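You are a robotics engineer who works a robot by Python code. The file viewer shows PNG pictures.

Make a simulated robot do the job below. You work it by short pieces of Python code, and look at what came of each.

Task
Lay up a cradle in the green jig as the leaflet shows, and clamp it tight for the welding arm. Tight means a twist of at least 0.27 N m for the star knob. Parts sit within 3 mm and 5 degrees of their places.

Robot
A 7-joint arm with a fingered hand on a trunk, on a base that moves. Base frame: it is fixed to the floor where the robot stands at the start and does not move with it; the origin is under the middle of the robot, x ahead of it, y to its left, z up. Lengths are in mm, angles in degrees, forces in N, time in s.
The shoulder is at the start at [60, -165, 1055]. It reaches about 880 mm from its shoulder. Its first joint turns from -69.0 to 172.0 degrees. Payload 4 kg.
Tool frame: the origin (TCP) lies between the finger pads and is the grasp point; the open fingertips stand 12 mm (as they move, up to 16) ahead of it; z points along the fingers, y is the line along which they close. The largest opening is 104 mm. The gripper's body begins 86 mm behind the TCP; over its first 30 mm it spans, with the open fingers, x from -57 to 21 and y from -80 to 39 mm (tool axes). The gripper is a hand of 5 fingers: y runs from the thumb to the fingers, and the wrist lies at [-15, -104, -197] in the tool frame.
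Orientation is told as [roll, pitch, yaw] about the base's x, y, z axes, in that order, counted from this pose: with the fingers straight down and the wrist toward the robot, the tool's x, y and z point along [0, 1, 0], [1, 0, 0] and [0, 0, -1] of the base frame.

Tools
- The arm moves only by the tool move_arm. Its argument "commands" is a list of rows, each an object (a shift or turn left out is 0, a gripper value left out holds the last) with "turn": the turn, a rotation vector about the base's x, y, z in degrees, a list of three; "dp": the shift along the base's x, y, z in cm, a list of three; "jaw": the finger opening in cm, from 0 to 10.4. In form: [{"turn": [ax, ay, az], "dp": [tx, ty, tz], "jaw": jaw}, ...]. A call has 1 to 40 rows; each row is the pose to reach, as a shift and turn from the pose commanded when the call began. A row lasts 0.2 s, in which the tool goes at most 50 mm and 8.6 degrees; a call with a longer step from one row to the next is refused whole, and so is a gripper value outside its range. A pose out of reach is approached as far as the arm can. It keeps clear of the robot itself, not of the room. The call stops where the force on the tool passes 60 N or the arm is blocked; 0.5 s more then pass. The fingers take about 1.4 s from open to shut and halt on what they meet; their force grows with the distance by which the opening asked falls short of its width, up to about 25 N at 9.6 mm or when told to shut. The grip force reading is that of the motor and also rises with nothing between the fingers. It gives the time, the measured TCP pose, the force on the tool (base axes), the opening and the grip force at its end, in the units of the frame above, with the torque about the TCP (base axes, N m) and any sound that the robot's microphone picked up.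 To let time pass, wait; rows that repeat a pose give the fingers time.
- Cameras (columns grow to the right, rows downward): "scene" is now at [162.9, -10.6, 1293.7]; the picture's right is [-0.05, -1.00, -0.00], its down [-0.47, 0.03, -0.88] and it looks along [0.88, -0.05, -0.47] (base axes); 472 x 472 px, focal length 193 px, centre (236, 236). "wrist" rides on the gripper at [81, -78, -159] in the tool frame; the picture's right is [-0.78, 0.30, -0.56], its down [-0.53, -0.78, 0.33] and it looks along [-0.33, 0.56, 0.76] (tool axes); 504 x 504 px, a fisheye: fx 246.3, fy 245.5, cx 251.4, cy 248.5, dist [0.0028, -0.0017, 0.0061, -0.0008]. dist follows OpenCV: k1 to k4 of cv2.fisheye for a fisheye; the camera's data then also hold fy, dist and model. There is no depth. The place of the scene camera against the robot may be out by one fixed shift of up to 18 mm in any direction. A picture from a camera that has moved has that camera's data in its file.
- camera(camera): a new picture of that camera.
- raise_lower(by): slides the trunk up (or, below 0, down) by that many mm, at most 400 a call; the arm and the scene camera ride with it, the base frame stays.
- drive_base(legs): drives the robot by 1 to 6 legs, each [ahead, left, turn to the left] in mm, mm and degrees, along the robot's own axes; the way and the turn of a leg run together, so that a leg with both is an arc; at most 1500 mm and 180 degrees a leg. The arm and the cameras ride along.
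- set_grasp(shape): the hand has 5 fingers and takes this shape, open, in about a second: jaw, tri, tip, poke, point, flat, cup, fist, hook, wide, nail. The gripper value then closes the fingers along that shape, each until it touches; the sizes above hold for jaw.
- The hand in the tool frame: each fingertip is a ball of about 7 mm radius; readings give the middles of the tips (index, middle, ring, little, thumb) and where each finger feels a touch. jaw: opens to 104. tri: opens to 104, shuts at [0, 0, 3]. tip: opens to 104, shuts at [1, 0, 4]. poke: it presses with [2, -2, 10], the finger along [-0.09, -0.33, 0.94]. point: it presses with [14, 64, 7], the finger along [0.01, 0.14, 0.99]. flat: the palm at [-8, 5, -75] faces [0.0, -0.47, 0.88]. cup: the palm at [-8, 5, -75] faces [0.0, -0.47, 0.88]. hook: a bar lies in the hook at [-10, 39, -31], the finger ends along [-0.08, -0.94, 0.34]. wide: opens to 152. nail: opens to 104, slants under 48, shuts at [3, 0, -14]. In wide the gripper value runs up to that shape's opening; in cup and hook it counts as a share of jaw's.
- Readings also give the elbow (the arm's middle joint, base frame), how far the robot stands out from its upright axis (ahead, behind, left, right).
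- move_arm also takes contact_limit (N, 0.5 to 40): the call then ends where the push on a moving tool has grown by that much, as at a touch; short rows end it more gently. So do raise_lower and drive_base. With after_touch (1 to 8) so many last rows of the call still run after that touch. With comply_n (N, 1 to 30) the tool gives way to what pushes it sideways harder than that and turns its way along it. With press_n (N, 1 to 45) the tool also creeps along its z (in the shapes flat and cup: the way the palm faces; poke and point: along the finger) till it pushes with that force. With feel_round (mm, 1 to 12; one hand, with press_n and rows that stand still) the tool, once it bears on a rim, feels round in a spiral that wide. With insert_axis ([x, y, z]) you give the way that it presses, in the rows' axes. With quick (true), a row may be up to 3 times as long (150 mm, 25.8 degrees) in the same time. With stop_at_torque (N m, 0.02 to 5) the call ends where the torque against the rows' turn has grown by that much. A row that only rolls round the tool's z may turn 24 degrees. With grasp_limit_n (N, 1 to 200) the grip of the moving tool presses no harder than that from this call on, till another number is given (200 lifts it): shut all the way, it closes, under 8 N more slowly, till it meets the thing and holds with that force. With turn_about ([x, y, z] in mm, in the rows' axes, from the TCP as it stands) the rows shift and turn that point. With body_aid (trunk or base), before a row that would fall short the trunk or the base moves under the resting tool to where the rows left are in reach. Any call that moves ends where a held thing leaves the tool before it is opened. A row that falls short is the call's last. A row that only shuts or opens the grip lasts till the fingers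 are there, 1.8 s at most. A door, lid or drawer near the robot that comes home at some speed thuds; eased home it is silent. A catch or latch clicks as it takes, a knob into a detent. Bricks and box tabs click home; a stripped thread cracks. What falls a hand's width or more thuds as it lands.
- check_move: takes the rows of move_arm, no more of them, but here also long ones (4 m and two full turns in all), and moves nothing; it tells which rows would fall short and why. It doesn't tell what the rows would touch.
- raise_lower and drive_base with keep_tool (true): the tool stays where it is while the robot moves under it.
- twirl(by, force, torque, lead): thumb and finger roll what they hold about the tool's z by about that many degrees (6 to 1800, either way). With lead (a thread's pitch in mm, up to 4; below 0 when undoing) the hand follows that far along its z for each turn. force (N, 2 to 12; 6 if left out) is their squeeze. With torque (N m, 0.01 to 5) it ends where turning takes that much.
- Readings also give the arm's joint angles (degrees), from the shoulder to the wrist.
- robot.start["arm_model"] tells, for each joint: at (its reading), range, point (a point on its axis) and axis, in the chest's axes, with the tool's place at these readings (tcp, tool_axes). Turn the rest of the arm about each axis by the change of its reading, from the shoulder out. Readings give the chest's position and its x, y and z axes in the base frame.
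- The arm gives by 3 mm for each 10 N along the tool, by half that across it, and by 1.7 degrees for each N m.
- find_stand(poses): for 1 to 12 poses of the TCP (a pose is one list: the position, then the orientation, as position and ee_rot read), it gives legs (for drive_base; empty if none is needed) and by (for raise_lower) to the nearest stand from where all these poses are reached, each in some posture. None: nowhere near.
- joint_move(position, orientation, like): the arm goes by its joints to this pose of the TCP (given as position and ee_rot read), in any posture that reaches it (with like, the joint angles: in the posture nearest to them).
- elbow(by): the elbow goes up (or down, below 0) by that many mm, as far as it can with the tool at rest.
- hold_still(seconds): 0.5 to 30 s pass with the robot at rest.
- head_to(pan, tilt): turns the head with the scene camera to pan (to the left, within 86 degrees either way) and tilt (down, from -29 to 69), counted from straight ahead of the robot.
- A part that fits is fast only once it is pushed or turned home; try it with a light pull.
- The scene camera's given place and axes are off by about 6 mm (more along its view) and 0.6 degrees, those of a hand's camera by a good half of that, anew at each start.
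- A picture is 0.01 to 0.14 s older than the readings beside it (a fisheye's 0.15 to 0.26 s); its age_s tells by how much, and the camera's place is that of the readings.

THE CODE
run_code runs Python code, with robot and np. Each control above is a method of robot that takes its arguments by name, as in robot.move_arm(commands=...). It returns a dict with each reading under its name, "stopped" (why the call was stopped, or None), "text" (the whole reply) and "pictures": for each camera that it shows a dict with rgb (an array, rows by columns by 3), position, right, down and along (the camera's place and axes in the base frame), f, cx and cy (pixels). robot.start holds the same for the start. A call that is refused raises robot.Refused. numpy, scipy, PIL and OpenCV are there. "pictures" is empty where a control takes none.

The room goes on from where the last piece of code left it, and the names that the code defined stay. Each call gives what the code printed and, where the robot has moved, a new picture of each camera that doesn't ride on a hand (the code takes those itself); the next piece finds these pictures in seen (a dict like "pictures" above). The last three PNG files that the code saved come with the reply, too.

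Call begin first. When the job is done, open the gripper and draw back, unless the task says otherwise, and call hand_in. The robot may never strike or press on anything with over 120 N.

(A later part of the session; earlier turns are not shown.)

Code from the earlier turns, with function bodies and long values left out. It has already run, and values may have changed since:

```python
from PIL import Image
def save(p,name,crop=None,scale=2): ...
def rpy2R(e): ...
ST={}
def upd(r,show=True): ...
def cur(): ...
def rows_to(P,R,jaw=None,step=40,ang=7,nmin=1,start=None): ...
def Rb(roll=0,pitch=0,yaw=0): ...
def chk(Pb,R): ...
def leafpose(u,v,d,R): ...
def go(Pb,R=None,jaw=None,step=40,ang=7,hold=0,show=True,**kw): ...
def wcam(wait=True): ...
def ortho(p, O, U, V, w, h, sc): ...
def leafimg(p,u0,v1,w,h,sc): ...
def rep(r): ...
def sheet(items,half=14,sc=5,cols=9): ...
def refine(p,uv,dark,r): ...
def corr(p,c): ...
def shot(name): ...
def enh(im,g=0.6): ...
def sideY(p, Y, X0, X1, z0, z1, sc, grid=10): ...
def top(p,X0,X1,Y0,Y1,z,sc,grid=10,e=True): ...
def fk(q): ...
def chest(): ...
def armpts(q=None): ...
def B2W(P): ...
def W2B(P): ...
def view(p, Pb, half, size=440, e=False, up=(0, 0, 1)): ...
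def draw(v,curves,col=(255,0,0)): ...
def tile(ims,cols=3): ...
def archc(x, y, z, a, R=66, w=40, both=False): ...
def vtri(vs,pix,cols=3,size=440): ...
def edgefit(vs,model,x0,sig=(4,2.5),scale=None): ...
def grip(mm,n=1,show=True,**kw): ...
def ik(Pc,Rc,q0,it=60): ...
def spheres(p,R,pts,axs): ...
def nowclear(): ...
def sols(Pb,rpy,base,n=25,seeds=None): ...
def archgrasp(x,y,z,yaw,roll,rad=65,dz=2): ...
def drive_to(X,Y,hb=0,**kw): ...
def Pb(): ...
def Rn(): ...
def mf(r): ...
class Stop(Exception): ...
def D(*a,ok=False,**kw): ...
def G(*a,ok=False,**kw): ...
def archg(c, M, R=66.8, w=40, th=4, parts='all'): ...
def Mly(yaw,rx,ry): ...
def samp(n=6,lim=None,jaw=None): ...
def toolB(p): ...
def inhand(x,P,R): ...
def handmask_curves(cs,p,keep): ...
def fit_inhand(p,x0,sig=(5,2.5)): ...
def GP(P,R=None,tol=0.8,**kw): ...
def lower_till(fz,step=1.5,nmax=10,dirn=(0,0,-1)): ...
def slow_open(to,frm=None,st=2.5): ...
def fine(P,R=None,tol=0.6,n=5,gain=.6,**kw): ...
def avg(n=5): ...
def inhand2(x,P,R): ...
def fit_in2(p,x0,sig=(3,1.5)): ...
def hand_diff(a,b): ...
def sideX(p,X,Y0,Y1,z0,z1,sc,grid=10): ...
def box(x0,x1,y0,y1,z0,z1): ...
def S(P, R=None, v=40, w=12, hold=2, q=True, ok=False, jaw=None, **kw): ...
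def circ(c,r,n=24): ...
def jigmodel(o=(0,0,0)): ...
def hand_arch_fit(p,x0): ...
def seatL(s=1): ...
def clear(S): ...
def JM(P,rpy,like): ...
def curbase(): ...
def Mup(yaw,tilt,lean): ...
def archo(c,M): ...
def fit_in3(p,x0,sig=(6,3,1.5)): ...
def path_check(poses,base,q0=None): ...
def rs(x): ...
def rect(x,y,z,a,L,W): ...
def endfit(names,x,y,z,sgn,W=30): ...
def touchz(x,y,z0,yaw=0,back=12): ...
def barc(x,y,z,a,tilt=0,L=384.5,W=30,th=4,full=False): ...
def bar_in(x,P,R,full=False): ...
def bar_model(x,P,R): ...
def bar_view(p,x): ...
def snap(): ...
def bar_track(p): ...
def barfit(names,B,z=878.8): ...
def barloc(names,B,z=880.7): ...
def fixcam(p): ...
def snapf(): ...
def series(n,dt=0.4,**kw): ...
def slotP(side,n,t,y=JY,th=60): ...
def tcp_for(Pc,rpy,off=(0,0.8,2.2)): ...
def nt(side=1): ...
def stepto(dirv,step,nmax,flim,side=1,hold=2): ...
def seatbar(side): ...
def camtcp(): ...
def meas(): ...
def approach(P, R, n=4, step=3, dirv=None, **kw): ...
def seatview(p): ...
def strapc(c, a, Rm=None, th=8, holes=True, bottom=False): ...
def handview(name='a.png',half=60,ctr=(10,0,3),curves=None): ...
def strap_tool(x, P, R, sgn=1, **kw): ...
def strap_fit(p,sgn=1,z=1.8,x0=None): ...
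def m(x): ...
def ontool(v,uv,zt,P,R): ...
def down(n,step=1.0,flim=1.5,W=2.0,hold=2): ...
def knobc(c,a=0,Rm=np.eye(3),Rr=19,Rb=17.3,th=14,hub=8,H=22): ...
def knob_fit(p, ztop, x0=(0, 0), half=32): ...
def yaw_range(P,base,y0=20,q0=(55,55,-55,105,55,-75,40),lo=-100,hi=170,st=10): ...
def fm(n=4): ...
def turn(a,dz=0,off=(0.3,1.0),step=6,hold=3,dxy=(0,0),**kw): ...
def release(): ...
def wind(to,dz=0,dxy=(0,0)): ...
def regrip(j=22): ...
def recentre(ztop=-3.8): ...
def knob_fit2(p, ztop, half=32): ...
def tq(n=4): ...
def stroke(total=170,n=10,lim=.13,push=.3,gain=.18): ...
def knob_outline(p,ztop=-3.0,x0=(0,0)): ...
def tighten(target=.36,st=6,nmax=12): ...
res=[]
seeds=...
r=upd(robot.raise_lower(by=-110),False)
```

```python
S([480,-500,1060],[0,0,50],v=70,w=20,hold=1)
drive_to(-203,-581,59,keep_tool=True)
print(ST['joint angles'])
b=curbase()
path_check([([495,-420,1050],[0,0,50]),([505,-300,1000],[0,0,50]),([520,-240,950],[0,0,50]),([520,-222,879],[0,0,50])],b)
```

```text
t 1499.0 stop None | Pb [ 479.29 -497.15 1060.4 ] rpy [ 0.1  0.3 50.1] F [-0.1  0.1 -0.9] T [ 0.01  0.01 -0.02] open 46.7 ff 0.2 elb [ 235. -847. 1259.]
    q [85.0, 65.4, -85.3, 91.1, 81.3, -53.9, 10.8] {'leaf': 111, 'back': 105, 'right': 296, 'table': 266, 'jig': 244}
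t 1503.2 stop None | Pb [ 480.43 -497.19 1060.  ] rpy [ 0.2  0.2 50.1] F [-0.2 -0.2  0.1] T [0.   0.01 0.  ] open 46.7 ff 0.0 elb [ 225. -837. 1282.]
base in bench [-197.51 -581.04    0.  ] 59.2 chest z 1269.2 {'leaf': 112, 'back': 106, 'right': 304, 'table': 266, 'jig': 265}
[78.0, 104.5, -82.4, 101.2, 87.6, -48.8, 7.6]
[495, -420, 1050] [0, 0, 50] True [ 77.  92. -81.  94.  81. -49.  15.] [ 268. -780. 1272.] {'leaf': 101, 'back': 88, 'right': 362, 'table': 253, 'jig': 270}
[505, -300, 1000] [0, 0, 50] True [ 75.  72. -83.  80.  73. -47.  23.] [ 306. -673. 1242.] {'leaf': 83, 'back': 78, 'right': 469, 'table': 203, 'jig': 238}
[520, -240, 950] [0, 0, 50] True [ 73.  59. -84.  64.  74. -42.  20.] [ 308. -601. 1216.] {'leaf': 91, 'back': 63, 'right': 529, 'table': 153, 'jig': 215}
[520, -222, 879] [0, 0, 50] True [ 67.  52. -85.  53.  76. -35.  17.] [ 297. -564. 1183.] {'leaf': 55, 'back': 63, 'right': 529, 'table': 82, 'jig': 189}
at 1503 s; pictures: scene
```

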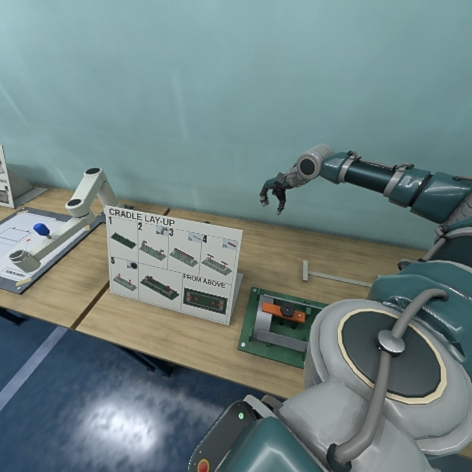

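```python
S([495,-420,1050],[0,0,50],v=70,hold=1,jaw=52)
S([505,-310,1010],[0,0,50],v=70,hold=1)
S([515,-255,960],[0,0,50],v=60)
p=shot('kB1');save(p,'a.png')
Image.fromarray(top(p,490,550,-250,-190,883,11,grid=5)).save('b.png')
```

```text
t 1505.2 stop None | Pb [ 495.84 -421.49 1050.7 ] rpy [-0.1  0.  50.2] F [-0.5  0.4  0.2] T [-0.01  0.01 -0.02] open 50.6 ff 0.1 elb [ 268. -782. 1269.]
    q [76.6, 92.4, -80.2, 95.1, 80.9, -50.3, 15.2] {'leaf': 100, 'back': 90, 'right': 360, 'table': 255, 'jig': 268}
t 1508.3 stop None | Pb [ 503.58 -309.98 1009.2 ] rpy [ 0.1  0.2 49.8] F [-0.4 -0.2 -0.2] T [ 0.05 -0.01  0.01] open 50.6 ff 0.1 elb [ 307. -684. 1240.]
    q [74.3, 74.3, -79.8, 82.9, 72.4, -49.7, 23.5] {'leaf': 83, 'back': 83, 'right': 459, 'table': 214, 'jig': 237}
t 1511.0 stop None | Pb [ 516.01 -254.59  960.1 ] rpy [-0.1 -0.2 49.7] F [-0.2 -0.4 -0.3] T [ 0.01  0.05 -0.03] open 50.6 ff 0.0 elb [ 310. -625. 1222.]
    ['mean force: [-0.03, -0.12, 0.1]']
    q [75.0, 63.6, -85.9, 70.5, 72.3, -43.8, 23.6] {'leaf': 84, 'back': 70, 'right': 520, 'table': 165, 'jig': 219}
at 1512 s; pictures: scene, a.png, b.png
```

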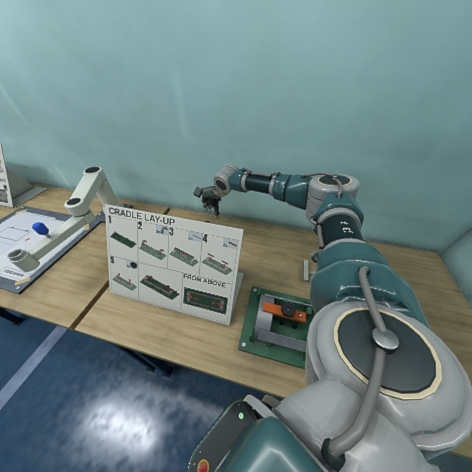

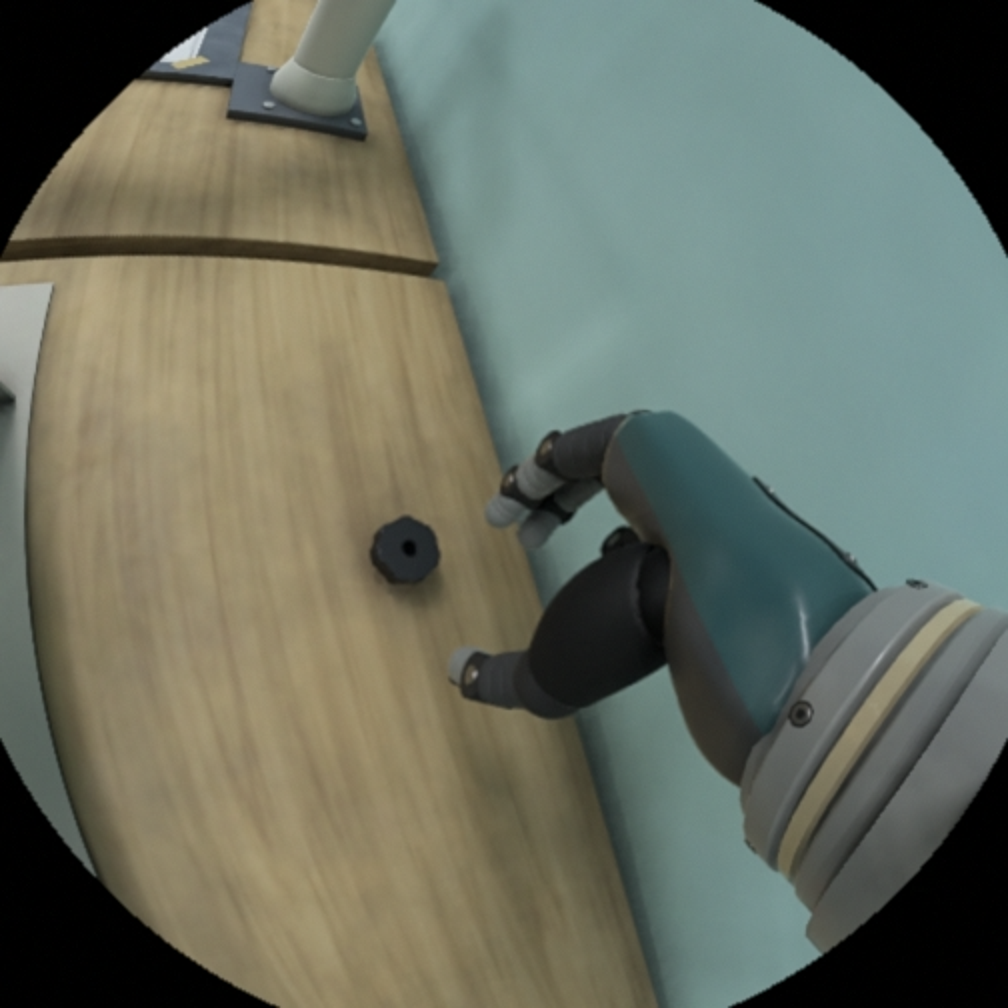

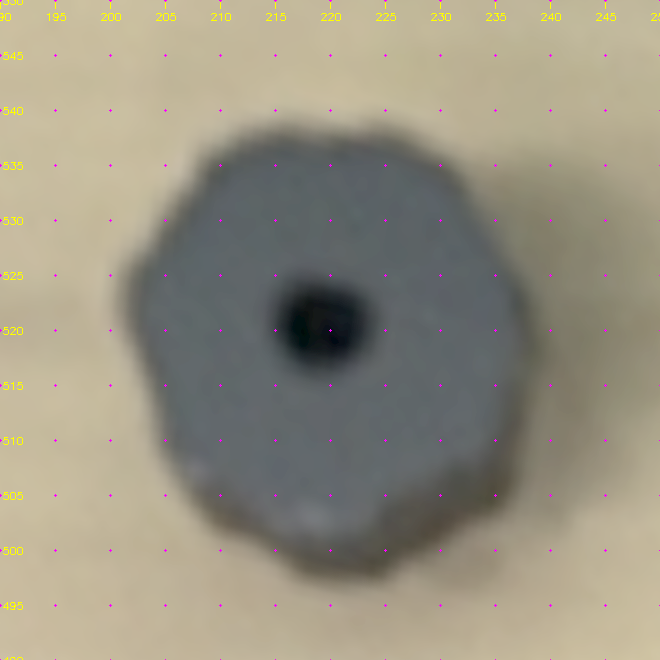

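```python
S([520.4,-220.1,925],[0,0,48],v=50)
S([520.4,-220.1,902],[0,0,48],v=35)
p=snapf();P,R=toolB(p)
x,im=knob_fit2(p,P[2]-883.3);print(x,P+R@[*x,0]);Image.fromarray(im).save('a.png')
```

```text
t 1513.8 stop None | Pb [ 520.93 -219.7   924.4 ] rpy [ 0.   0.  48.2] F [-0.1  0.1 -0.1] T [0.02 0.01 0.01] open 50.6 ff 0.1 elb [ 301. -577. 1201.]
    ['mean force: [0.52, -0.04, -0.55]']
    q [72.4, 55.5, -85.8, 60.7, 71.3, -41.0, 24.4] {'leaf': 71, 'back': 66, 'right': 533, 'table': 129, 'jig': 203}
t 1515.4 stop None | Pb [ 519.84 -221.88  901.7 ] rpy [ 0.   0.  48.2] F [0.1 0.2 0.1] T [-0.01 -0.02  0.01] open 50.6 ff 0.1 elb [ 300. -578. 1194.]
    ['mean force: [0.11, 0.23, 0.05]']
    q [70.1, 54.6, -85.7, 59.1, 71.0, -38.6, 24.4] {'leaf': 65, 'back': 67, 'right': 532, 'table': 108, 'jig': 196}
[0.38 1.72] [ 520.71 -220.35  901.7 ]
at 1515 s; pictures: scene, a.png
```

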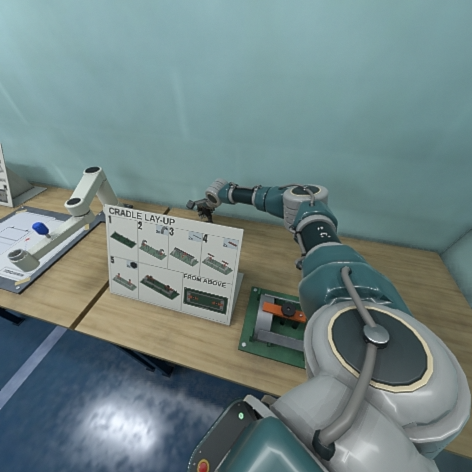

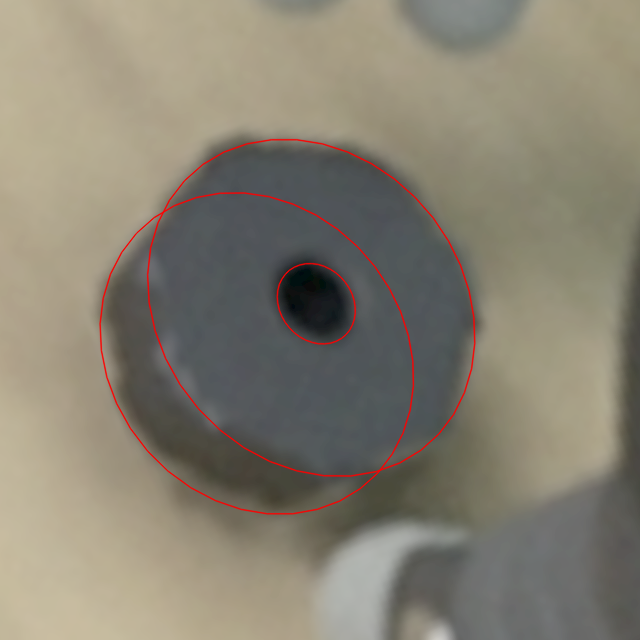

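```python
D(R@np.array([0,1.0,22]),n=5,hold=3)
p=snapf();x,im0=knob_fit2(p,-3.3);print(x,Pb(),nowclear())
if np.linalg.norm(x-[.4,.7])<1.5:
    for j in(42,36,32.5,29,25,22):
        r=grip(j,2,show=False);print(j,r['opening'],r['finger_force'],mf(r).round(1),r.get('touch'))
    avg(3)
p=snapf();x,im=knob_fit2(p,-3.3);print(x);Image.fromarray(np.hstack([im0,im])).save('a.png')
```

```text
t 1517.3 stop None | Pb [ 518.63 -219.    881.7 ] rpy [ 0.   0.  48.2] F [0.7 0.4 0.4] T [-0.01  0.   -0.03] open 50.6 ff 0.1 elb [ 299. -569. 1182.]
    ['mean force: [0.08, -0.37, 0.29]']
[-0.61  0.92] [ 518.63 -219.    881.7 ] {'leaf': 55, 'back': 67, 'right': 533, 'table': 85, 'jig': 188}
42 40.3 0.1 [ 0.2  0.  -0.2] None
36 34.4 1.3 [ 0.  -0.   0.1] [[6.2, 19.5, 4.3], [-5.7, 18.8, 4.4], None, None, [-0.1, -17.5, 2.4]]
32.5 32.2 2.1 [0.2 0.6 0.4] [[5.7, 19.7, 4.2], [-6.1, 18.9, 4.8], None, None, [0.3, -17.7, 2.3]]
29 32.2 8.4 [0.1 0.3 0.7] [[6.0, 18.5, 4.1], [-5.5, 19.0, 4.0], None, None, [1.1, -16.9, 2.0]]
25 30.1 15.1 [0.2 0.1 0.4] [[7.1, 18.0, 3.6], [-5.6, 19.1, 4.0], None, None, [1.6, -17.5, 2.6]]
22 29.7 20.8 [ 0.  -0.  -0.1] [[7.8, 19.4, 4.5], [-6.3, 19.1, 4.1], None, None, [-0.6, -17.2, 3.1]]
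1524.0 op 29.3 touch [[6.9, 18.5, 4.1], [-6.9, 18.7, 3.5], [0.2, -17.1, 2.8]] tips [[8.7, 22.4, 3.7], [-9.8, 23.0, 4.0], [-0.4, -21.3, 3.1]]
[-1.39  1.1 ]
at 1524 s; pictures: scene, a.png
```

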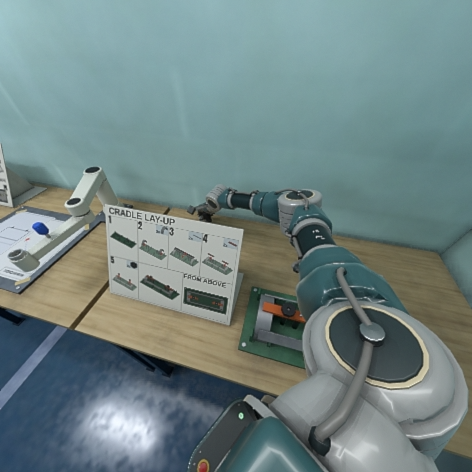

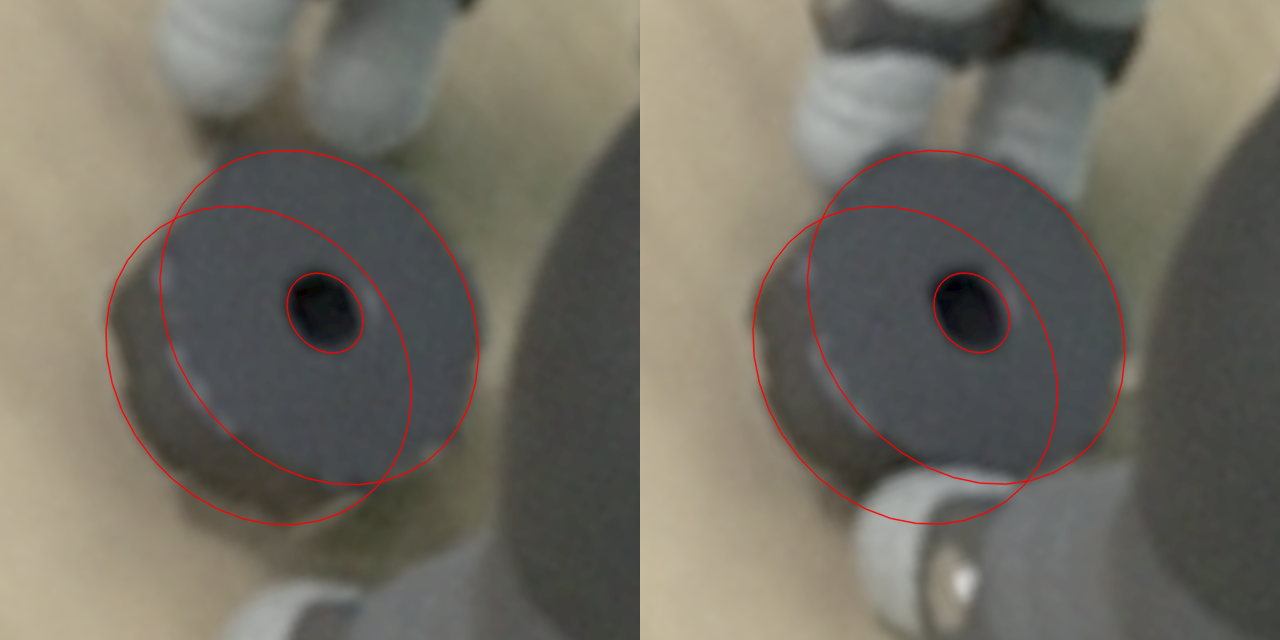

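```python
r=D([0,0,4],n=2,hold=2,show=False);print(mf(r),r['opening'],r['finger_force'])
r=D([0,0,12],n=2,hold=3,show=False);print(mf(r),r['opening'],r['finger_force'])
avg(2);x,im0=knob_fit2(snapf(),-3.3);print(x)
if np.linalg.norm(x)<3:
    S([515,-255,960],[0,0,48],v=60,hold=1)
    S([505,-310,1010],[0,0,48],v=70,hold=1)
    S([495,-420,1050],[0,0,48],v=80,hold=1)
    S([470,-510,1060],[0,0,45],v=80,hold=1)
x,im=knob_fit2(snapf(),-3.3);print(x);Image.fromarray(np.hstack([im0,im])).save('a.png')
```

```text
[-0.02 -0.3  -0.36] 29.4 19.1
[-0.19  0.03 -0.63] 29.4 19.4
1526.6 op 29.4 touch [[6.8, 18.2, 4.0], [-7.0, 19.0, 3.0], [-0.2, -16.6, 3.2]] tips [[8.7, 22.4, 3.7], [-9.9, 23.7, 3.4], [-0.4, -21.3, 3.1]]
[-1.2  1.2]
t 1528.9 stop None | Pb [ 512.89 -254.89  960.8 ] rpy [ 0.1 -0.1 47.6] F [ 0.6 -0.3 -0.6] T [0.03 0.02 0.01] open 29.3 ff 19.2 elb [ 306. -624. 1223.]
    ['touch: [[6.9, 18.9, 3.7], [-6.7, 19.2, 4.3], -, -, [-0.5, -17.2, 2.3]]']
    q [73.3, 63.6, -83.8, 71.5, 69.1, -44.9, 27.5] {'leaf': 82, 'back': 73, 'right': 520, 'table': 165, 'jig': 219}
t 1531.1 stop None | Pb [ 505.94 -309.76 1009.8 ] rpy [ 0.1 -0.1 48.3] F [ 0.6  1.  -0.6] T [0.02 0.   0.  ] open 29.6 ff 19.5 elb [ 302. -686. 1243.]
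    ['touch: [[6.6, 18.6, 3.0], [-6.2, 19.4, 2.7], -, -, [1.7, -17.1, 2.8]]']
    q [75.3, 74.5, -81.1, 83.3, 71.2, -49.8, 25.9] {'leaf': 85, 'back': 82, 'right': 458, 'table': 215, 'jig': 239}
t 1533.9 stop None | Pb [ 497.04 -421.64 1049.7 ] rpy [-0.3  0.1 47.7] F [ 0.3  0.4 -0.4] T [ 0.01  0.01 -0.01] open 29.6 ff 19.9 elb [ 264. -781. 1270.]
    ['touch: [[6.3, 19.7, 4.1], [-6.7, 19.4, 4.5], -, -, [0.2, -16.9, 2.7]]']
    q [74.4, 92.3, -77.8, 95.9, 78.3, -51.2, 19.3] {'leaf': 100, 'back': 93, 'right': 362, 'table': 257, 'jig': 268}
t 1537.0 stop None | Pb [ 467.67 -509.5  1060.3 ] rpy [ 0.4  0.1 45.6] F [-0.5 -0.9  0. ] T [ 0.02 -0.01 -0.01] open 29.4 ff 19.3 elb [ 210. -851. 1291.]
    ['touch: [[6.0, 19.5, 4.1], [-6.9, 19.8, 4.2], -, -, [0.0, -16.9, 3.5]]']
    q [73.5, 107.7, -78.9, 105.8, 83.9, -48.2, 16.1] {'leaf': 106, 'back': 121, 'right': 290, 'table': 265, 'jig': 267}
[-1.41  0.89]
at 1537 s; pictures: scene, a.png
```

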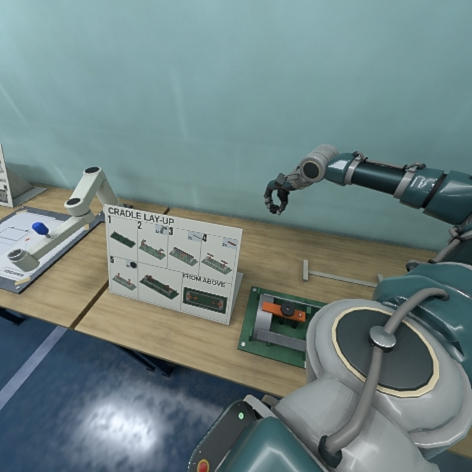

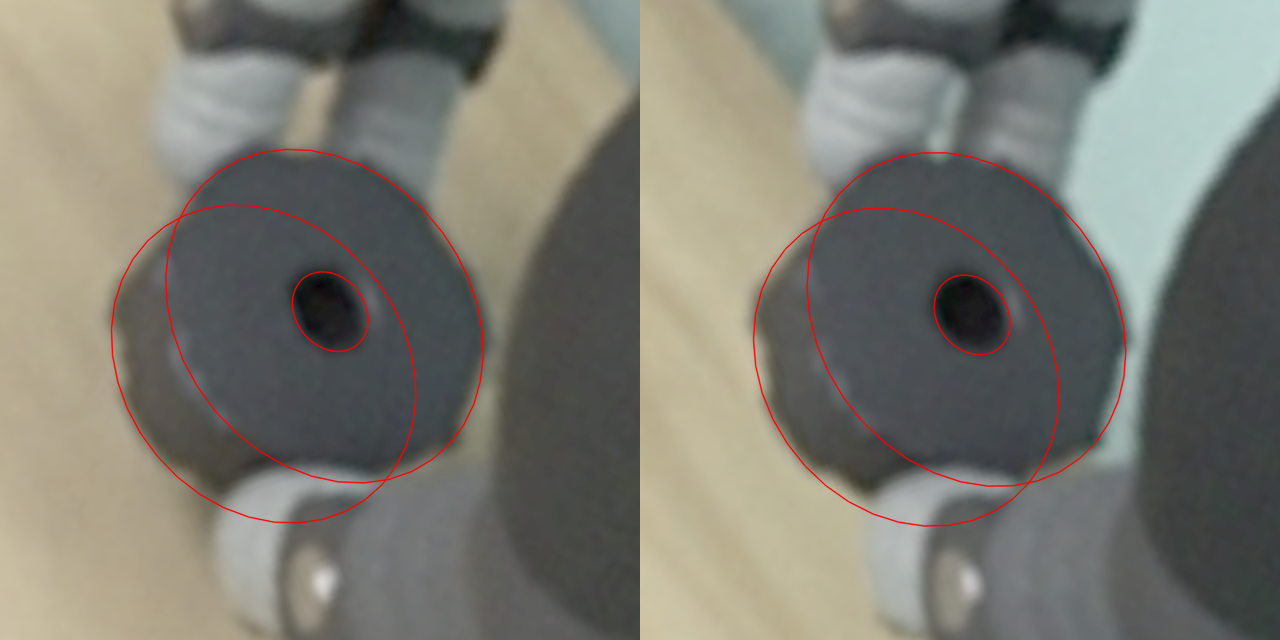

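```python
b=curbase();drive_to(b[0],b[1],38)
drive_to(-380,-535,38)
drive_to(-380,-535,8,keep_tool=True)
r=upd(robot.raise_lower(by=108,keep_tool=True),False);rep(r)
print(ST['joint angles'],nowclear(),curbase())
x,im=knob_fit2(snapf(),-3.3);print(x);Image.fromarray(im).save('a.png')
path_check([([200,-800,1030],[0,0,40]),([165.7,-830,1010],[0,0,90]),([165.7,-847,990],[0,0,120]),([165.7,-847,975],[0,0,80]),([165.7,-847,975],[0,0,40]),([165.7,-847,975],[0,0,0]),([165.7,-847,975],[0,0,-50])],curbase())
```

```text
t 1538.6 stop None | Pb [ 449.11 -753.53 1060.1 ] rpy [ 0.3  0.1 24.4] F [0.1 0.1 0.2] T [0.   0.01 0.01] open 28.8 ff 18.3 elb [  90. -981. 1292.]
    ['touch: [[7.1, 17.8, 4.0], [-6.8, 18.7, 4.1], -, -, [1.4, -17.4, 3.3]]']
base in bench [-201.3  -580.09    0.  ] 38.2 chest z 1263.2 {'leaf': 256, 'back': 151, 'right': 160, 'table': 265, 'jig': 277}
t 1540.8 stop None | Pb [ 267.54 -710.57 1060.1 ] rpy [ 0.3  0.2 24.3] F [-1.4 -0.1  0.4] T [-0.02  0.01  0.01] open 28.8 ff 17.5 elb [ -94. -934. 1295.]
    ['touch: [[6.4, 18.0, 4.0], [-7.7, 18.4, 4.0], -, -, [1.6, -16.9, 3.3]]']
base in bench [-380.33 -532.57    0.  ] 37.7 chest z 1263.1 {'leaf': 238, 'back': 333, 'right': 205, 'table': 265, 'jig': 197}
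t 1545.4 stop None | Pb [ 267.34 -711.56 1061.  ] rpy [ 0.3  0.2 24. ] F [-0.2 -0.6 -1.3] T [0.02 0.   0.01] open 28.8 ff 17.9 elb [ -82. -950. 1229.]
    ['touch: [[7.3, 18.0, 4.1], [-7.2, 19.2, 4.1], -, -, [1.1, -16.5, 2.8]]']
base in bench [-382.76 -528.9     0.  ] 8.0 chest z 1268.1 {'leaf': 239, 'back': 331, 'right': 192, 'table': 267, 'jig': 199}
t 1547.5 stop None | Pb [ 267.34 -711.24 1060.9 ] rpy [ 0.3  0.2 24.1] F [ 0.   0.  -0.1] T [0.02 0.02 0.01] open 28.8 ff 17.7 elb [ -86. -945. 1302.]
    ['touch: [[6.9, 18.0, 3.8], [-6.9, 19.3, 3.6], -, -, [1.0, -16.5, 2.8]]']
[66.2, 59.7, -76.1, 90.3, 67.0, -47.6, 18.8] {'leaf': 237, 'back': 330, 'right': 198, 'table': 265, 'jig': 197} (np.float64(-382.7608274178202), np.float64(-528.9020693799805), 8.0, 1373.2)
[-1.21  0.73]
[200, -800, 1030] [0, 0, 40] True [ 59.  74. -77.  90.  97. -39. -25.] [-158. -985. 1321.] {'leaf': 361, 'back': 389, 'right': 157, 'table': 233, 'jig': 130}
[165.7, -830, 1010] [0, 0, 90] True [ 57.  66. -72.  68. 121. -72. -93.] [-126. -962. 1296.] {'leaf': 390, 'back': 384, 'right': 180, 'table': 213, 'jig': 111}
[165.7, -847, 990] [0, 0, 120] True [  62.   55.  -74.   49.  115.  -93. -122.] [ -76. -917. 1279.] {'leaf': 392, 'back': 332, 'right': 198, 'table': 193, 'jig': 94}
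[165.7, -847, 975] [0, 0, 80] True [ 51.  67. -70.  66. 123. -64. -90.] [-137. -965. 1286.] {'leaf': 407, 'back': 398, 'right': 174, 'table': 178, 'jig': 80}
[165.7, -847, 975] [0, 0, 40] True [ 49.  77. -76.  87. 109. -31. -41.] [-182. -994. 1317.] {'leaf': 408, 'back': 423, 'right': 148, 'table': 178, 'jig': 80}
[165.7, -847, 975] [0, 0, 0] True [ 50.  79. -80. 101.  42. -35.  56.] [-188. -997. 1322.] {'leaf': 328, 'back': 441, 'right': 145, 'table': 178, 'jig': 80}
[165.7, -847, 975] [0, 0, -50] True [ 48.  67. -73. 102.  32. -77. 104.] [-146. -969. 1280.] {'leaf': 262, 'back': 399, 'right': 173, 'table': 178, 'jig': 80}
at 1548 s; pictures: scene, a.png
```

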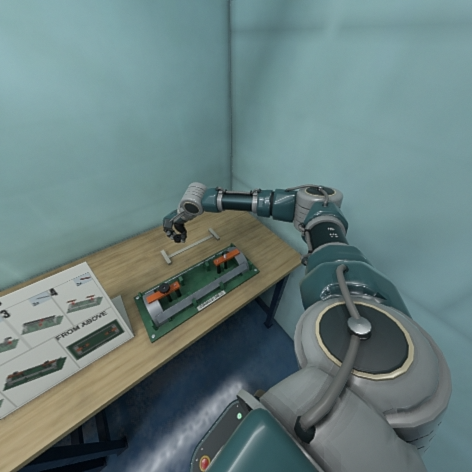

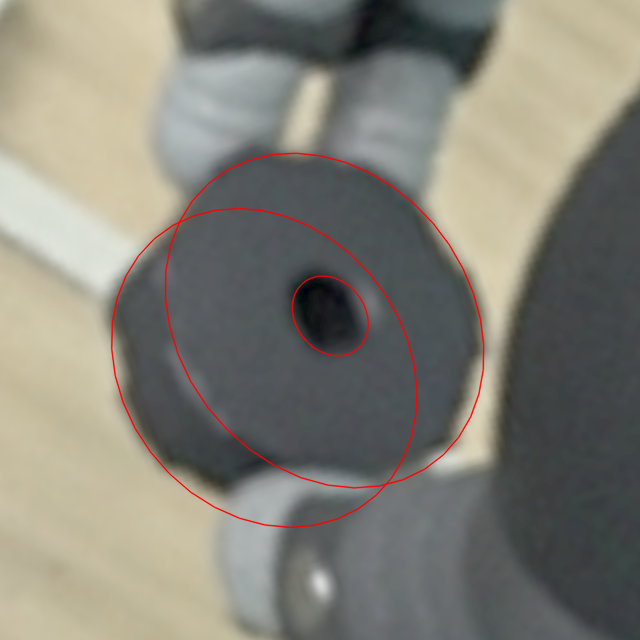

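```python
r=upd(robot.elbow(by=-45),False);rep(r);print(ST['joint angles'],nowclear())
SR_=np.array([165.7,-847.4,967.5])
S([190,-820,1030],[0,0,70],v=90,w=30,hold=1)
Rt=rpy2R([0,0,120]);Pt=SR_-Rt@np.array([32,-12,24])
S(Pt+[0,0,15],Rt,v=60,w=30,hold=1)
S(Pt,Rt,v=40,hold=3,q=False)
p=snapf();x,im=knob_fit(p,-3.3);print(x)
P,R=toolB(p);v=view(p,P+R@[20,-8,15],40,1000,up=R[:,1],e=True)
Image.fromarray(v['rgb']).save('b.png')
```

```text
t 1548.5 stop None | Pb [ 267.42 -710.95 1060.9 ] rpy [ 0.4  0.2 24.1] F [ 0.2 -0.2  0.2] T [ 0.03 -0.02  0.03] open 28.9 ff 17.3 elb [ -94. -936. 1263.]
    ['touch: [[6.4, 19.2, 4.1], [-7.6, 18.5, 4.3], -, -, [-0.1, -17.1, 3.1]]']
[52.9, 56.7, -56.8, 90.4, 62.3, -54.9, 14.4] {'leaf': 237, 'back': 330, 'right': 206, 'table': 264, 'jig': 197}
t 1552.2 stop None | Pb [ 188.43 -820.55 1030.3 ] rpy [-0.1  0.  69.8] F [ 0.3 -0.1 -0.1] T [0.   0.01 0.01] open 28.8 ff 18.0 elb [-149. -976. 1276.]
    ['touch: [[5.5, 18.8, 4.1], [-6.5, 18.7, 3.9], -, -, [0.1, -17.5, 3.0]]']
    q [42.6, 67.2, -49.0, 78.3, 107.8, -64.1, -66.0] {'leaf': 382, 'back': 382, 'right': 164, 'table': 236, 'jig': 134}
t 1555.3 stop None | Pb [ 189.11 -821.38 1006.6 ] rpy [  0.1  -0.3 120. ] F [ 0.1 -0.9 -0.9] T [-0.   -0.01 -0.03] open 28.8 ff 17.3 elb [ -69. -907. 1252.]
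    ['touch: [[6.5, 18.8, 3.6], [-7.1, 19.0, 3.3], -, -, [-0.1, -16.9, 3.1]]']
    q [56.8, 50.2, -56.5, 51.4, 103.1, -98.7, -115.1] {'leaf': 363, 'back': 312, 'right': 225, 'table': 211, 'jig': 116}
t 1556.6 stop None | Pb [ 185.52 -820.49  991.2 ] rpy [ -0.1   0.  119.9] F [0.  0.1 0.3] T [-0.02 -0.02 -0.03] open 28.8 ff 17.0 elb [ -68. -903. 1249.]
    ['mean force: [0.09, 0.03, -0.46]', 'touch: [[6.4, 19.4, 3.9], [-7.6, 19.6, 4.2], -, -, [0.7, -17.3, 2.8]]']
[-1.82  1.27]
at 1557 s; pictures: scene, b.png
```

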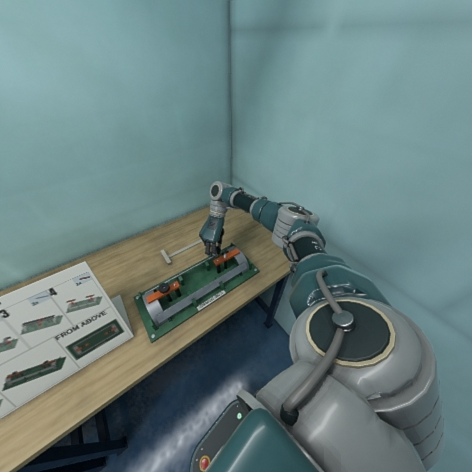

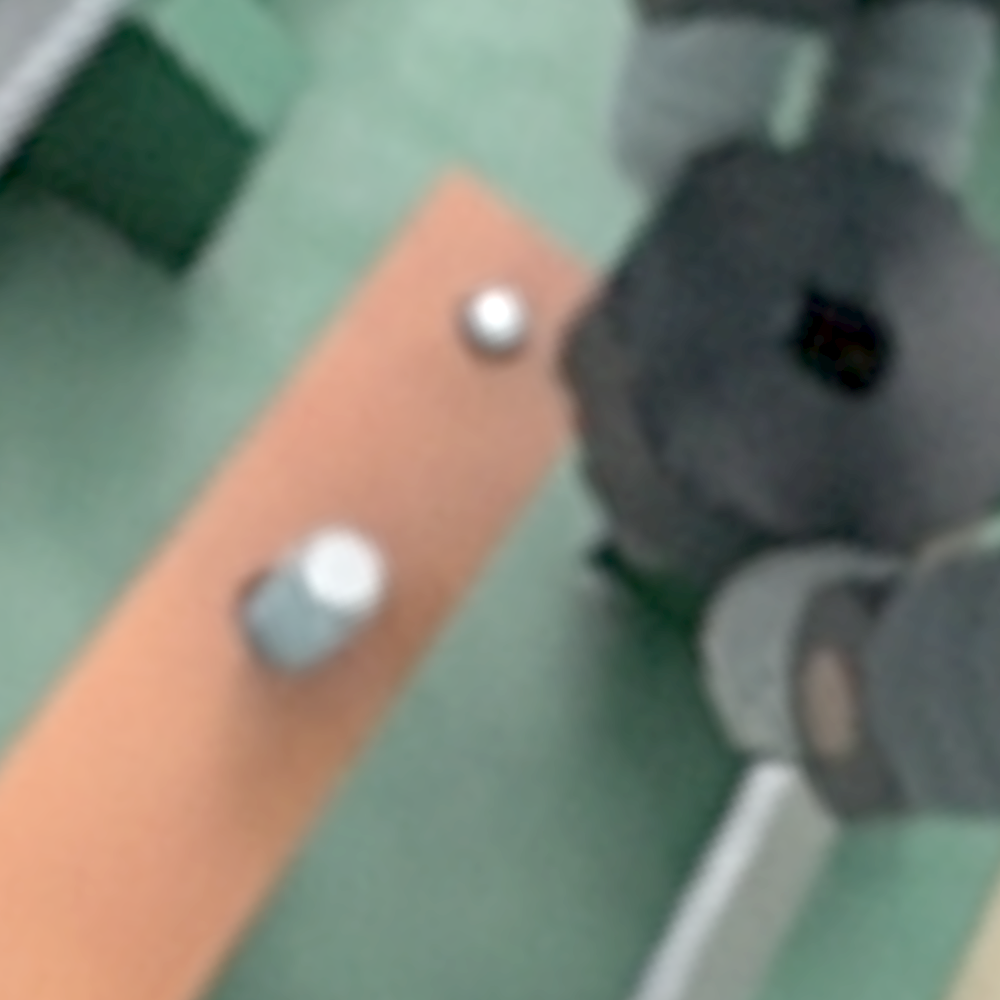

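```python
st_t=ontool(v,(341,572),25.5,P,R);h_t=ontool(v,(842,342),-4.0,P,R);print(st_t,h_t,ontool(v,(295,620),41,P,R))
d=R@(st_t-h_t+[0,.3,0]);d[2]=0;print(d)
D(d,n=6,hold=3)
def down2(n,step=1.0,flim=1.5,W=.35,g=.25):
    f=np.zeros(3)
    for i in range(n):
        r=D([*np.clip(f[:2]*g*(np.abs(f[:2])>.6),-.5,.5),-step],n=1,hold=3,show=False);f=mf(r)+[0,0,W]
        print('  ',Pb().round(1),f.round(1),r['opening'],r['finger_force'])
        if f[2]>flim: return True
    return False
print(down2(14))
p=snapf();x,im=knob_fit(p,-4);print(x,ST['touch']);Image.fromarray(im).save('a.png')
```

```text
[ 30.06 -11.84  25.5 ] [-1.35  0.87 -4.  ] [ 29.81 -11.12  41.  ]
[-21.   -26.39   0.  ]
t 1558.5 stop None | Pb [ 164.28 -846.52  991.7 ] rpy [ -0.1   0.  119.9] F [-0.1 -0.5 -0.8] T [-0.03 -0.    0.04] open 28.8 ff 17.9 elb [ -90. -927. 1254.]
    ['mean force: [-0.11, 0.01, -0.25]', 'touch: [[5.9, 19.5, 4.0], [-7.2, 19.2, 3.8], -, -, [-0.1, -17.2, 3.2]]']
   [ 165.5 -847.5  990.7] [-0.1  0.1  0.4] 28.8 17.5
   [ 165.2 -847.9  988.3] [-0.2  0.3  0.3] 28.8 18.0
   [ 166.  -847.4  990. ] [0.1 0.1 0.3] 28.8 17.4
   [ 166.3 -847.9  987.8] [ 0.  -0.1  0.6] 28.8 17.5
   [ 166.2 -847.7  987.8] [ 0.  -0.2 -0.2] 28.6 18.2
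   [ 166.9 -846.6  986.7] [-0.1 -0.1  0.1] 28.6 16.7
   [ 165.5 -847.5  985.6] [-0.4  0.3  0.9] 28.5 16.9
   [ 165.8 -846.8  984.7] [-0.5 -0.2  0.7] 28.8 18.1
   [ 166.7 -848.   982. ] [-0.3 -0.5  0.3] 28.8 17.4
   [ 166.8 -847.5  982. ] [-0.6 -0.2  0.1] 28.9 17.8
   [ 165.2 -847.2  979.1] [ 0.2 -0.2  0.1] 28.8 17.7
   [ 165.2 -847.2  979.2] [-0.   0.1 -0.1] 28.9 17.6
   [ 165.8 -846.8  978.1] [0.1 0.  0.1] 29.2 18.6
   [ 165.  -847.4  978.6] [ 0.  -0.3  0.1] 29.0 17.7
False
[-0.62  2.33] [[6.6, 18.0, 3.9], [-7.6, 18.2, 3.9], None, None, [0.8, -16.2, 2.7]]
at 1572 s; pictures: scene, a.png
```

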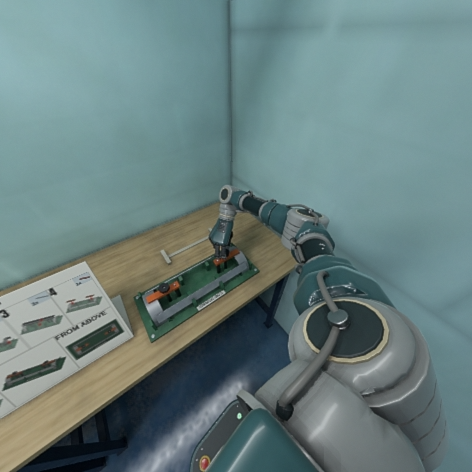

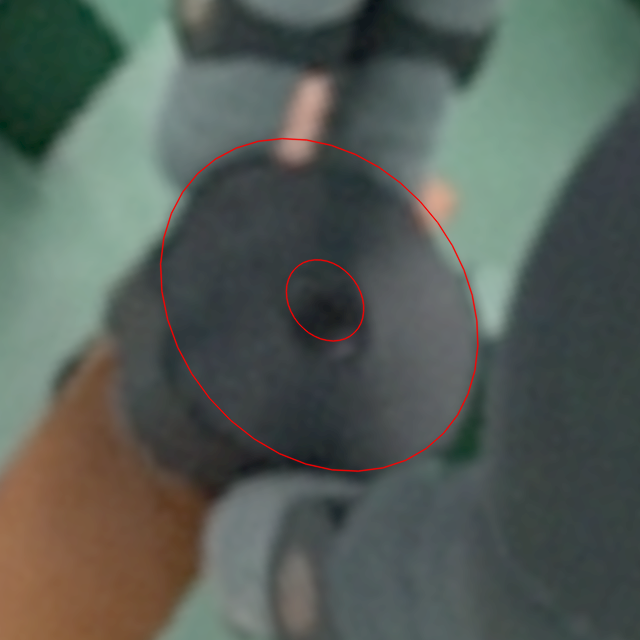

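```python
ok=down2(9,.8,2.5);print(ok)
def stroke(total=170,n=6,lim=.13,push=.3,gain=.1,off=(-.5,.8)):
    f=fm(3)
    for i in range(n):
        dz=-1.25*total/n/360+float(np.clip((f[2]-push)*.1,-.2,.2))
        r=turn(-total/n,dz,step=5,off=off,stop_at_torque=.15,dxy=np.clip(f[:2]*gain,-.4,.4));f=mf(r)
        if r['stopped'] or r['ft_torque'][2]>lim: return False
    return True
if ok: print(stroke(push=3))
print(ST['joint angles'],nowclear())
p=snapf();x,im=knob_fit2(p,-4);print(x,ST['touch']);Image.fromarray(im).save('a.png')
```

```text
[ 165.8 -847.8  975.6] [ 0.1  0.1 -0.2] 29.0 17.9
   [ 165.8 -847.8  975.6] [-0.2  0.4 -0. ] 29.0 17.7
   [ 165.1 -847.3  975. ] [-0.7 -0.4 -0.6] 29.1 18.2
   [ 165.  -847.3  974.7] [-0.3 -0.4  1.6] 29.0 18.2
   [ 165.  -847.3  974.7] [-0.  -0.8  2.8] 29.0 18.5
True
yaw 92 [ 165.2 -846.1  974.7] F [-0.3 -1.   2.6] Tz 0.03 op 28.8 17.9 stop None [] 80
yaw 64 [ 164.2 -846.3  974.5] F [ 0.3 -0.4  2.5] Tz 0.02 op 28.8 17.9 stop None [] 81
yaw 35 [ 164.4 -845.9  974.4] F [-1.4  1.1  2.6] Tz 0.08 op 28.8 17.7 stop None [] 81
yaw 7 [ 164.5 -846.1  974.3] F [-1.  2.  2.] Tz 0.02 op 28.8 17.9 stop None [] 82
yaw -22 [ 164.1 -844.6  972.8] F [2.2 0.1 2. ] Tz 0.04 op 29.3 20.4 stop None [] 81
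yaw -50 [ 164.6 -844.6  972.7] F [ 1.4 -0.1  2.2] Tz 0.03 op 29.3 18.7 stop None [] 82
True
[28.4, 62.2, -47.3, 103.4, 25.3, -83.8, 95.9] {'leaf': 258, 'back': 399, 'right': 176, 'table': 179, 'jig': 82}
[-2.16  0.  ] [[7.2, 18.8, 4.4], [-6.6, 19.2, 3.4], None, None, [-0.2, -17.3, 3.0]]
at 1589 s; pictures: scene, a.png
```

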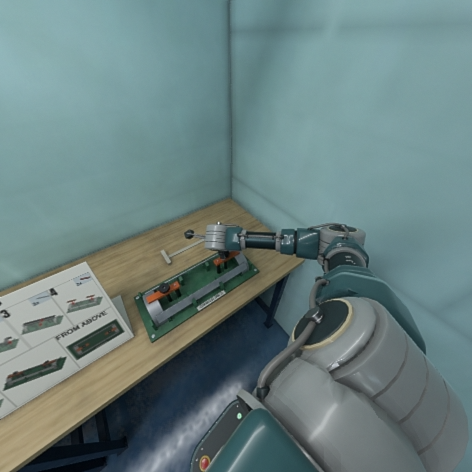

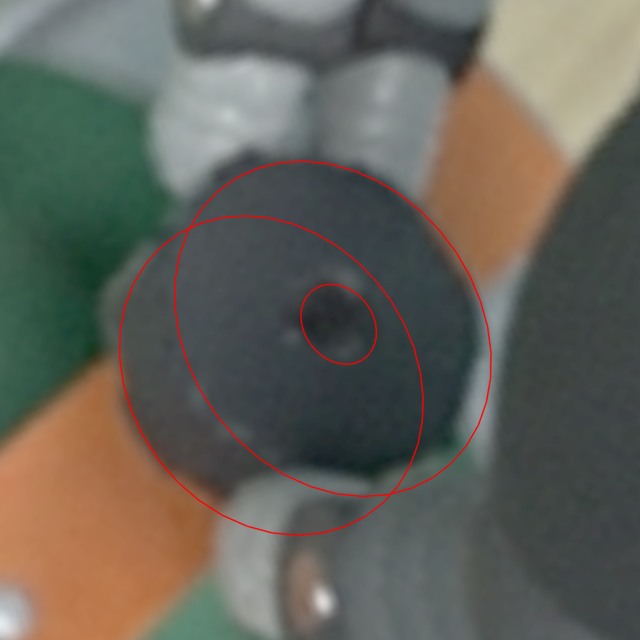

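```python
nst=1
def cycle(push=.5):
    global nst
    release()
    tgt=np.array([165.3,-847.2,974.3-.55*nst]);d=tgt-Pb()
    wind(120,dz=d[2]*.7,dxy=d[:2])
    e=tgt-Pb()
    if np.linalg.norm(e)>1.5: D(e*.6,n=1,hold=2,show=False)
    regrip();nst+=1
    return stroke(push=push)
print(cycle(push=2))
tot=0
for i in range(7):
    r=D([0,0,.7],n=1,hold=3,show=False);tot+=.7;print(Pb().round(1),mf(r).round(1))
    if mf(r)[2]<-3: break
D([0,0,-min(tot,1.8)],n=1,hold=2,show=False)
```

```text
released 48.0 [ 0.  -0.1  0. ]
t 1597.0 stop None | Pb [ 164.99 -846.94  972.2 ] rpy [  0.2   0.1 120.1] F [-0.4 -0.9  0.4] T [0. 0. 0.] open 48.0 ff 0.1 elb [ -86. -922. 1248.]
    ['mean force: [-0.11, -0.33, 0.07]']
   q [51.6, 52.6, -55.9, 51.7, 103.3, -96.0, -119.5] {'leaf': 388, 'back': 334, 'right': 200, 'table': 177, 'jig': 78}
grip 28.7 13.7 [ 0.  -1.2 -0. ] [-0.03, -0.03, 0.01] [[7.3, 18.0, 4.6], [-7.9, 19.1, 4.2], None, None, [-1.1, -17.8, 2.8]]
yaw 92 [ 163.8 -847.1  973.8] F [-2.1  0.5  0. ] Tz 0.02 op 29.4 16.7 stop None [] 80
yaw 63 [ 164.4 -846.9  973.4] F [-1.6  1.2  0.2] Tz 0.03 op 30.3 21.4 stop None [] 79
yaw 35 [ 164.1 -846.3  973.5] F [-2.   3.2 -0.1] Tz 0.06 op 29.0 18.1 stop None [] 81
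yaw 7 [ 163.9 -844.9  973.7] F [0.3 2.9 0.3] Tz 0.02 op 28.8 18.8 stop None [] 80
yaw -21 [ 165.  -844.6  973. ] F [1.3 3.1 0.4] Tz 0.02 op 28.3 16.5 stop None [] 81
yaw -50 [ 165.6 -844.6  974. ] F [2.5 3.2 1.2] Tz 0.05 op 28.2 16.9 stop None [] 81
True
[ 165.6 -844.6  974. ] [2.5 3.5 0.5]
[ 165.6 -844.6  974. ] [2.5 3.2 0.5]
[ 165.6 -844.6  974.2] [ 2.3  3.4 -0.1]
[ 165.4 -844.6  974.3] [ 3.3  3.6 -0.4]
[ 165.5 -844.3  974.2] [3.2 3.2 0.2]
[ 165.2 -844.3  974.4] [ 4.6  3.7 -1.6]
[ 165.2 -843.9  974.3] [ 4.8  3.3 -3.6]
at 1622 s; pictures: scene
```

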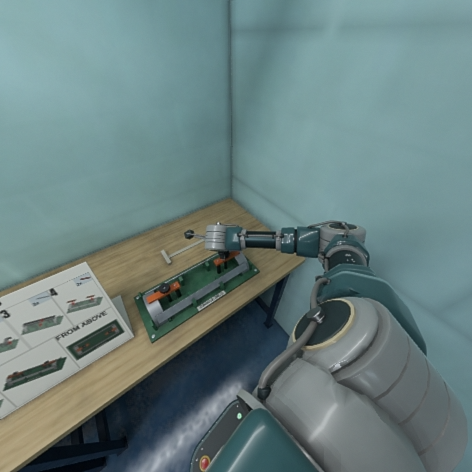

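```python
D([0,0,-1],n=1,hold=1,show=False)
for k in range(4):
    if not cycle(): break
p=snapf();x,im=knob_fit2(p,-4);print(nst,x,ST['touch'],ST['joint angles'],nowclear());Image.fromarray(im).save('a.png')
```

```text
released 48.4 [0.2 0.1 0.1]
t 1631.0 stop None | Pb [ 164.53 -848.79  973.5 ] rpy [ -0.1   0.  119.8] F [-0.2 -0.1  0.4] T [ 0.01  0.01 -0.03] open 48.5 ff 0.0 elb [ -84. -923. 1251.]
    ['mean force: [-0.37, -0.11, 0.12]']
   q [52.0, 53.4, -57.0, 52.3, 104.5, -95.4, -119.5] {'leaf': 391, 'back': 336, 'right': 198, 'table': 179, 'jig': 81}
grip 30.9 16.7 [-0.4  0.4  0.4] [0.02, 0.02, 0.03] [[7.7, 17.2, 3.4], [-7.0, 18.9, 3.9], None, None, [0.1, -17.1, 4.0]]
yaw 92 [ 163.9 -846.2  972.9] F [-2.   0.9  2.2] Tz 0.02 op 28.3 16.7 stop None [] 80
yaw 64 [ 163.6 -845.7  972.7] F [-0.8  1.6  2.1] Tz 0.03 op 29.2 19.0 stop None [] 80
yaw 35 [ 164.4 -845.4  974.5] F [-0.2  2.7  0.5] Tz 0.07 op 28.9 17.5 stop None [] 80
yaw 7 [ 164.7 -845.4  974.3] F [0.5 3.9 0.8] Tz 0.08 op 28.9 17.3 stop None [] 80
yaw -22 [ 165.5 -844.3  973.3] F [2.1 1.9 0. ] Tz -0.01 op 28.9 17.5 stop None [] 81
yaw -50 [ 165.3 -844.2  973.9] F [ 3.2  1.6 -0.4] Tz 0.03 op 28.9 18.5 stop None [] 81
released 47.6 [ 0.  -0.1 -0.1]
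t 1656.3 stop None | Pb [ 166.59 -848.9   971.7 ] rpy [ -0.2  -0.2 120.2] F [ 0.1 -0.3 -0.1] T [0.02 0.   0.02] open 48.2 ff 0.0 elb [ -85. -921. 1247.]
    ['mean force: [0.06, -0.42, 0.17]']
   q [52.4, 52.8, -57.4, 51.4, 104.5, -95.7, -120.0] {'leaf': 388, 'back': 333, 'right': 200, 'table': 178, 'jig': 80}
grip 28.3 19.1 [ 1.5 -1.8  0. ] [-0.01, -0.02, 0.05] [[7.2, 18.2, 3.7], [-7.5, 17.9, 2.2], None, None, [0.5, -17.8, 2.4]]
yaw 92 [ 165.  -847.6  973.8] F [ 1.3 -0.5  0. ] Tz 0.02 op 29.4 19.2 stop None [] 77
yaw 63 [ 164.6 -847.3  973.7] F [ 2.9 -0.8  0.4] Tz 0.03 op 28.9 18.4 stop None [] 79
yaw 35 [ 164.7 -847.4  973.8] F [ 1.  -0.6 -0.2] Tz 0.02 op 29.0 17.8 stop None [] 79
yaw 7 [ 163.9 -846.2  972.9] F [ 0.  -0.5  0.5] Tz -0.01 op 29.0 17.9 stop None [] 80
yaw -21 [ 164.  -845.9  972.8] F [-1.3  0.5  0.4] Tz 0.0 op 29.0 17.4 stop None [] 80
yaw -50 [ 164.7 -844.5  972.6] F [ 0.2 -2.   0.5] Tz 0.02 op 29.0 19.3 stop None [] 80
released 48.5 [ 0.1 -0.1 -0.1]
t 1681.9 stop None | Pb [ 164.86 -848.37  972.8 ] rpy [ -0.1   0.3 120. ] F [-0.1 -0.1  0.1] T [-0.02 -0.03 -0.01] open 48.5 ff 0.1 elb [ -83. -923. 1250.]
    ['mean force: [0.1, 0.06, 0.11]']
   q [52.6, 53.4, -58.7, 52.2, 105.2, -94.6, -119.8] {'leaf': 388, 'back': 335, 'right': 200, 'table': 177, 'jig': 79}
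grip 31.3 17.5 [-0.4  0.2 -0. ] [0.0, 0.01, -0.01] [[8.2, 18.0, 3.8], [-8.1, 18.7, 4.0], None, None, [-1.4, -17.1, 3.2]]
yaw 92 [ 163.2 -847.4  971.5] F [-3.3  0.9  0.6] Tz 0.02 op 28.9 18.0 stop None [] 78
yaw 64 [ 163.3 -846.2  971.6] F [-1.9  2.5  1.6] Tz 0.05 op 29.1 18.6 stop None [] 78
yaw 35 [ 162.8 -846.6  971.5] F [-0.9  3.2  0.7] Tz 0.03 op 29.2 18.8 stop None [] 78
yaw 6 [ 162.9 -843.7  972.6] F [-2.   4.1 -0.3] Tz -0.01 op 28.8 17.1 stop None [] 78
yaw -22 [ 164.7 -843.9  972.5] F [0.7 3.2 0. ] Tz 0.04 op 28.7 18.1 stop None [] 79
yaw -50 [ 166.5 -843.6  971.7] F [ 2.7  3.3 -0.1] Tz 0.01 op 28.7 18.1 stop None [] 80
released 48.3 [-0.2  0.  -0.3]
t 1707.7 stop None | Pb [ 163.61 -848.72  970.7 ] rpy [ -0.2   0.1 119.8] F [-0.4 -0.1 -0.4] T [-0.01 -0.03  0.02] open 48.3 ff 0.0 elb [ -85. -925. 1253.]
    ['mean force: [0.15, -0.02, 0.11]']
   q [53.1, 54.1, -60.5, 52.8, 106.6, -93.8, -119.7] {'leaf': 390, 'back': 338, 'right': 200, 'table': 176, 'jig': 77}
grip 29.5 20.6 [0.1 0.7 0.1] [0.01, 0.0, 0.0] [[6.8, 18.3, 3.0], [-7.4, 20.0, 3.2], None, None, [-0.4, -16.5, 2.4]]
yaw 92 [ 164.1 -847.2  971.2] F [1.6 0.9 0.1] Tz 0.02 op 28.4 16.8 stop None [] 78
yaw 63 [ 163.8 -846.8  971. ] F [ 2.   2.7 -0.2] Tz 0.01 op 28.5 17.0 stop None [] 77
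yaw 35 [ 164.1 -846.3  971.6] F [ 1.   1.5 -0.3] Tz 0.0 op 28.0 16.7 stop None [] 77
yaw 7 [ 164.1 -844.7  971.1] F [-0.3  2.9  0. ] Tz -0.02 op 28.2 16.4 stop None [] 78
yaw -22 [ 166.1 -844.5  972.2] F [2.4 1.4 0.9] Tz 0.02 op 28.3 16.3 stop None [] 79
yaw -50 [ 165.5 -845.6  970. ] F [ 3.8  1.7 -0.1] Tz 0.01 op 28.8 16.2 stop None [] 79
6 [-0.83  0.33] [[7.2, 18.7, 4.0], [-6.4, 18.9, 3.9], None, None, [0.5, -16.6, 3.9]] [34.9, 64.7, -56.7, 103.6, 27.5, -81.8, 99.8] {'leaf': 258, 'back': 400, 'right': 170, 'table': 176, 'jig': 79}
at 1724 s; pictures: scene, a.png
```

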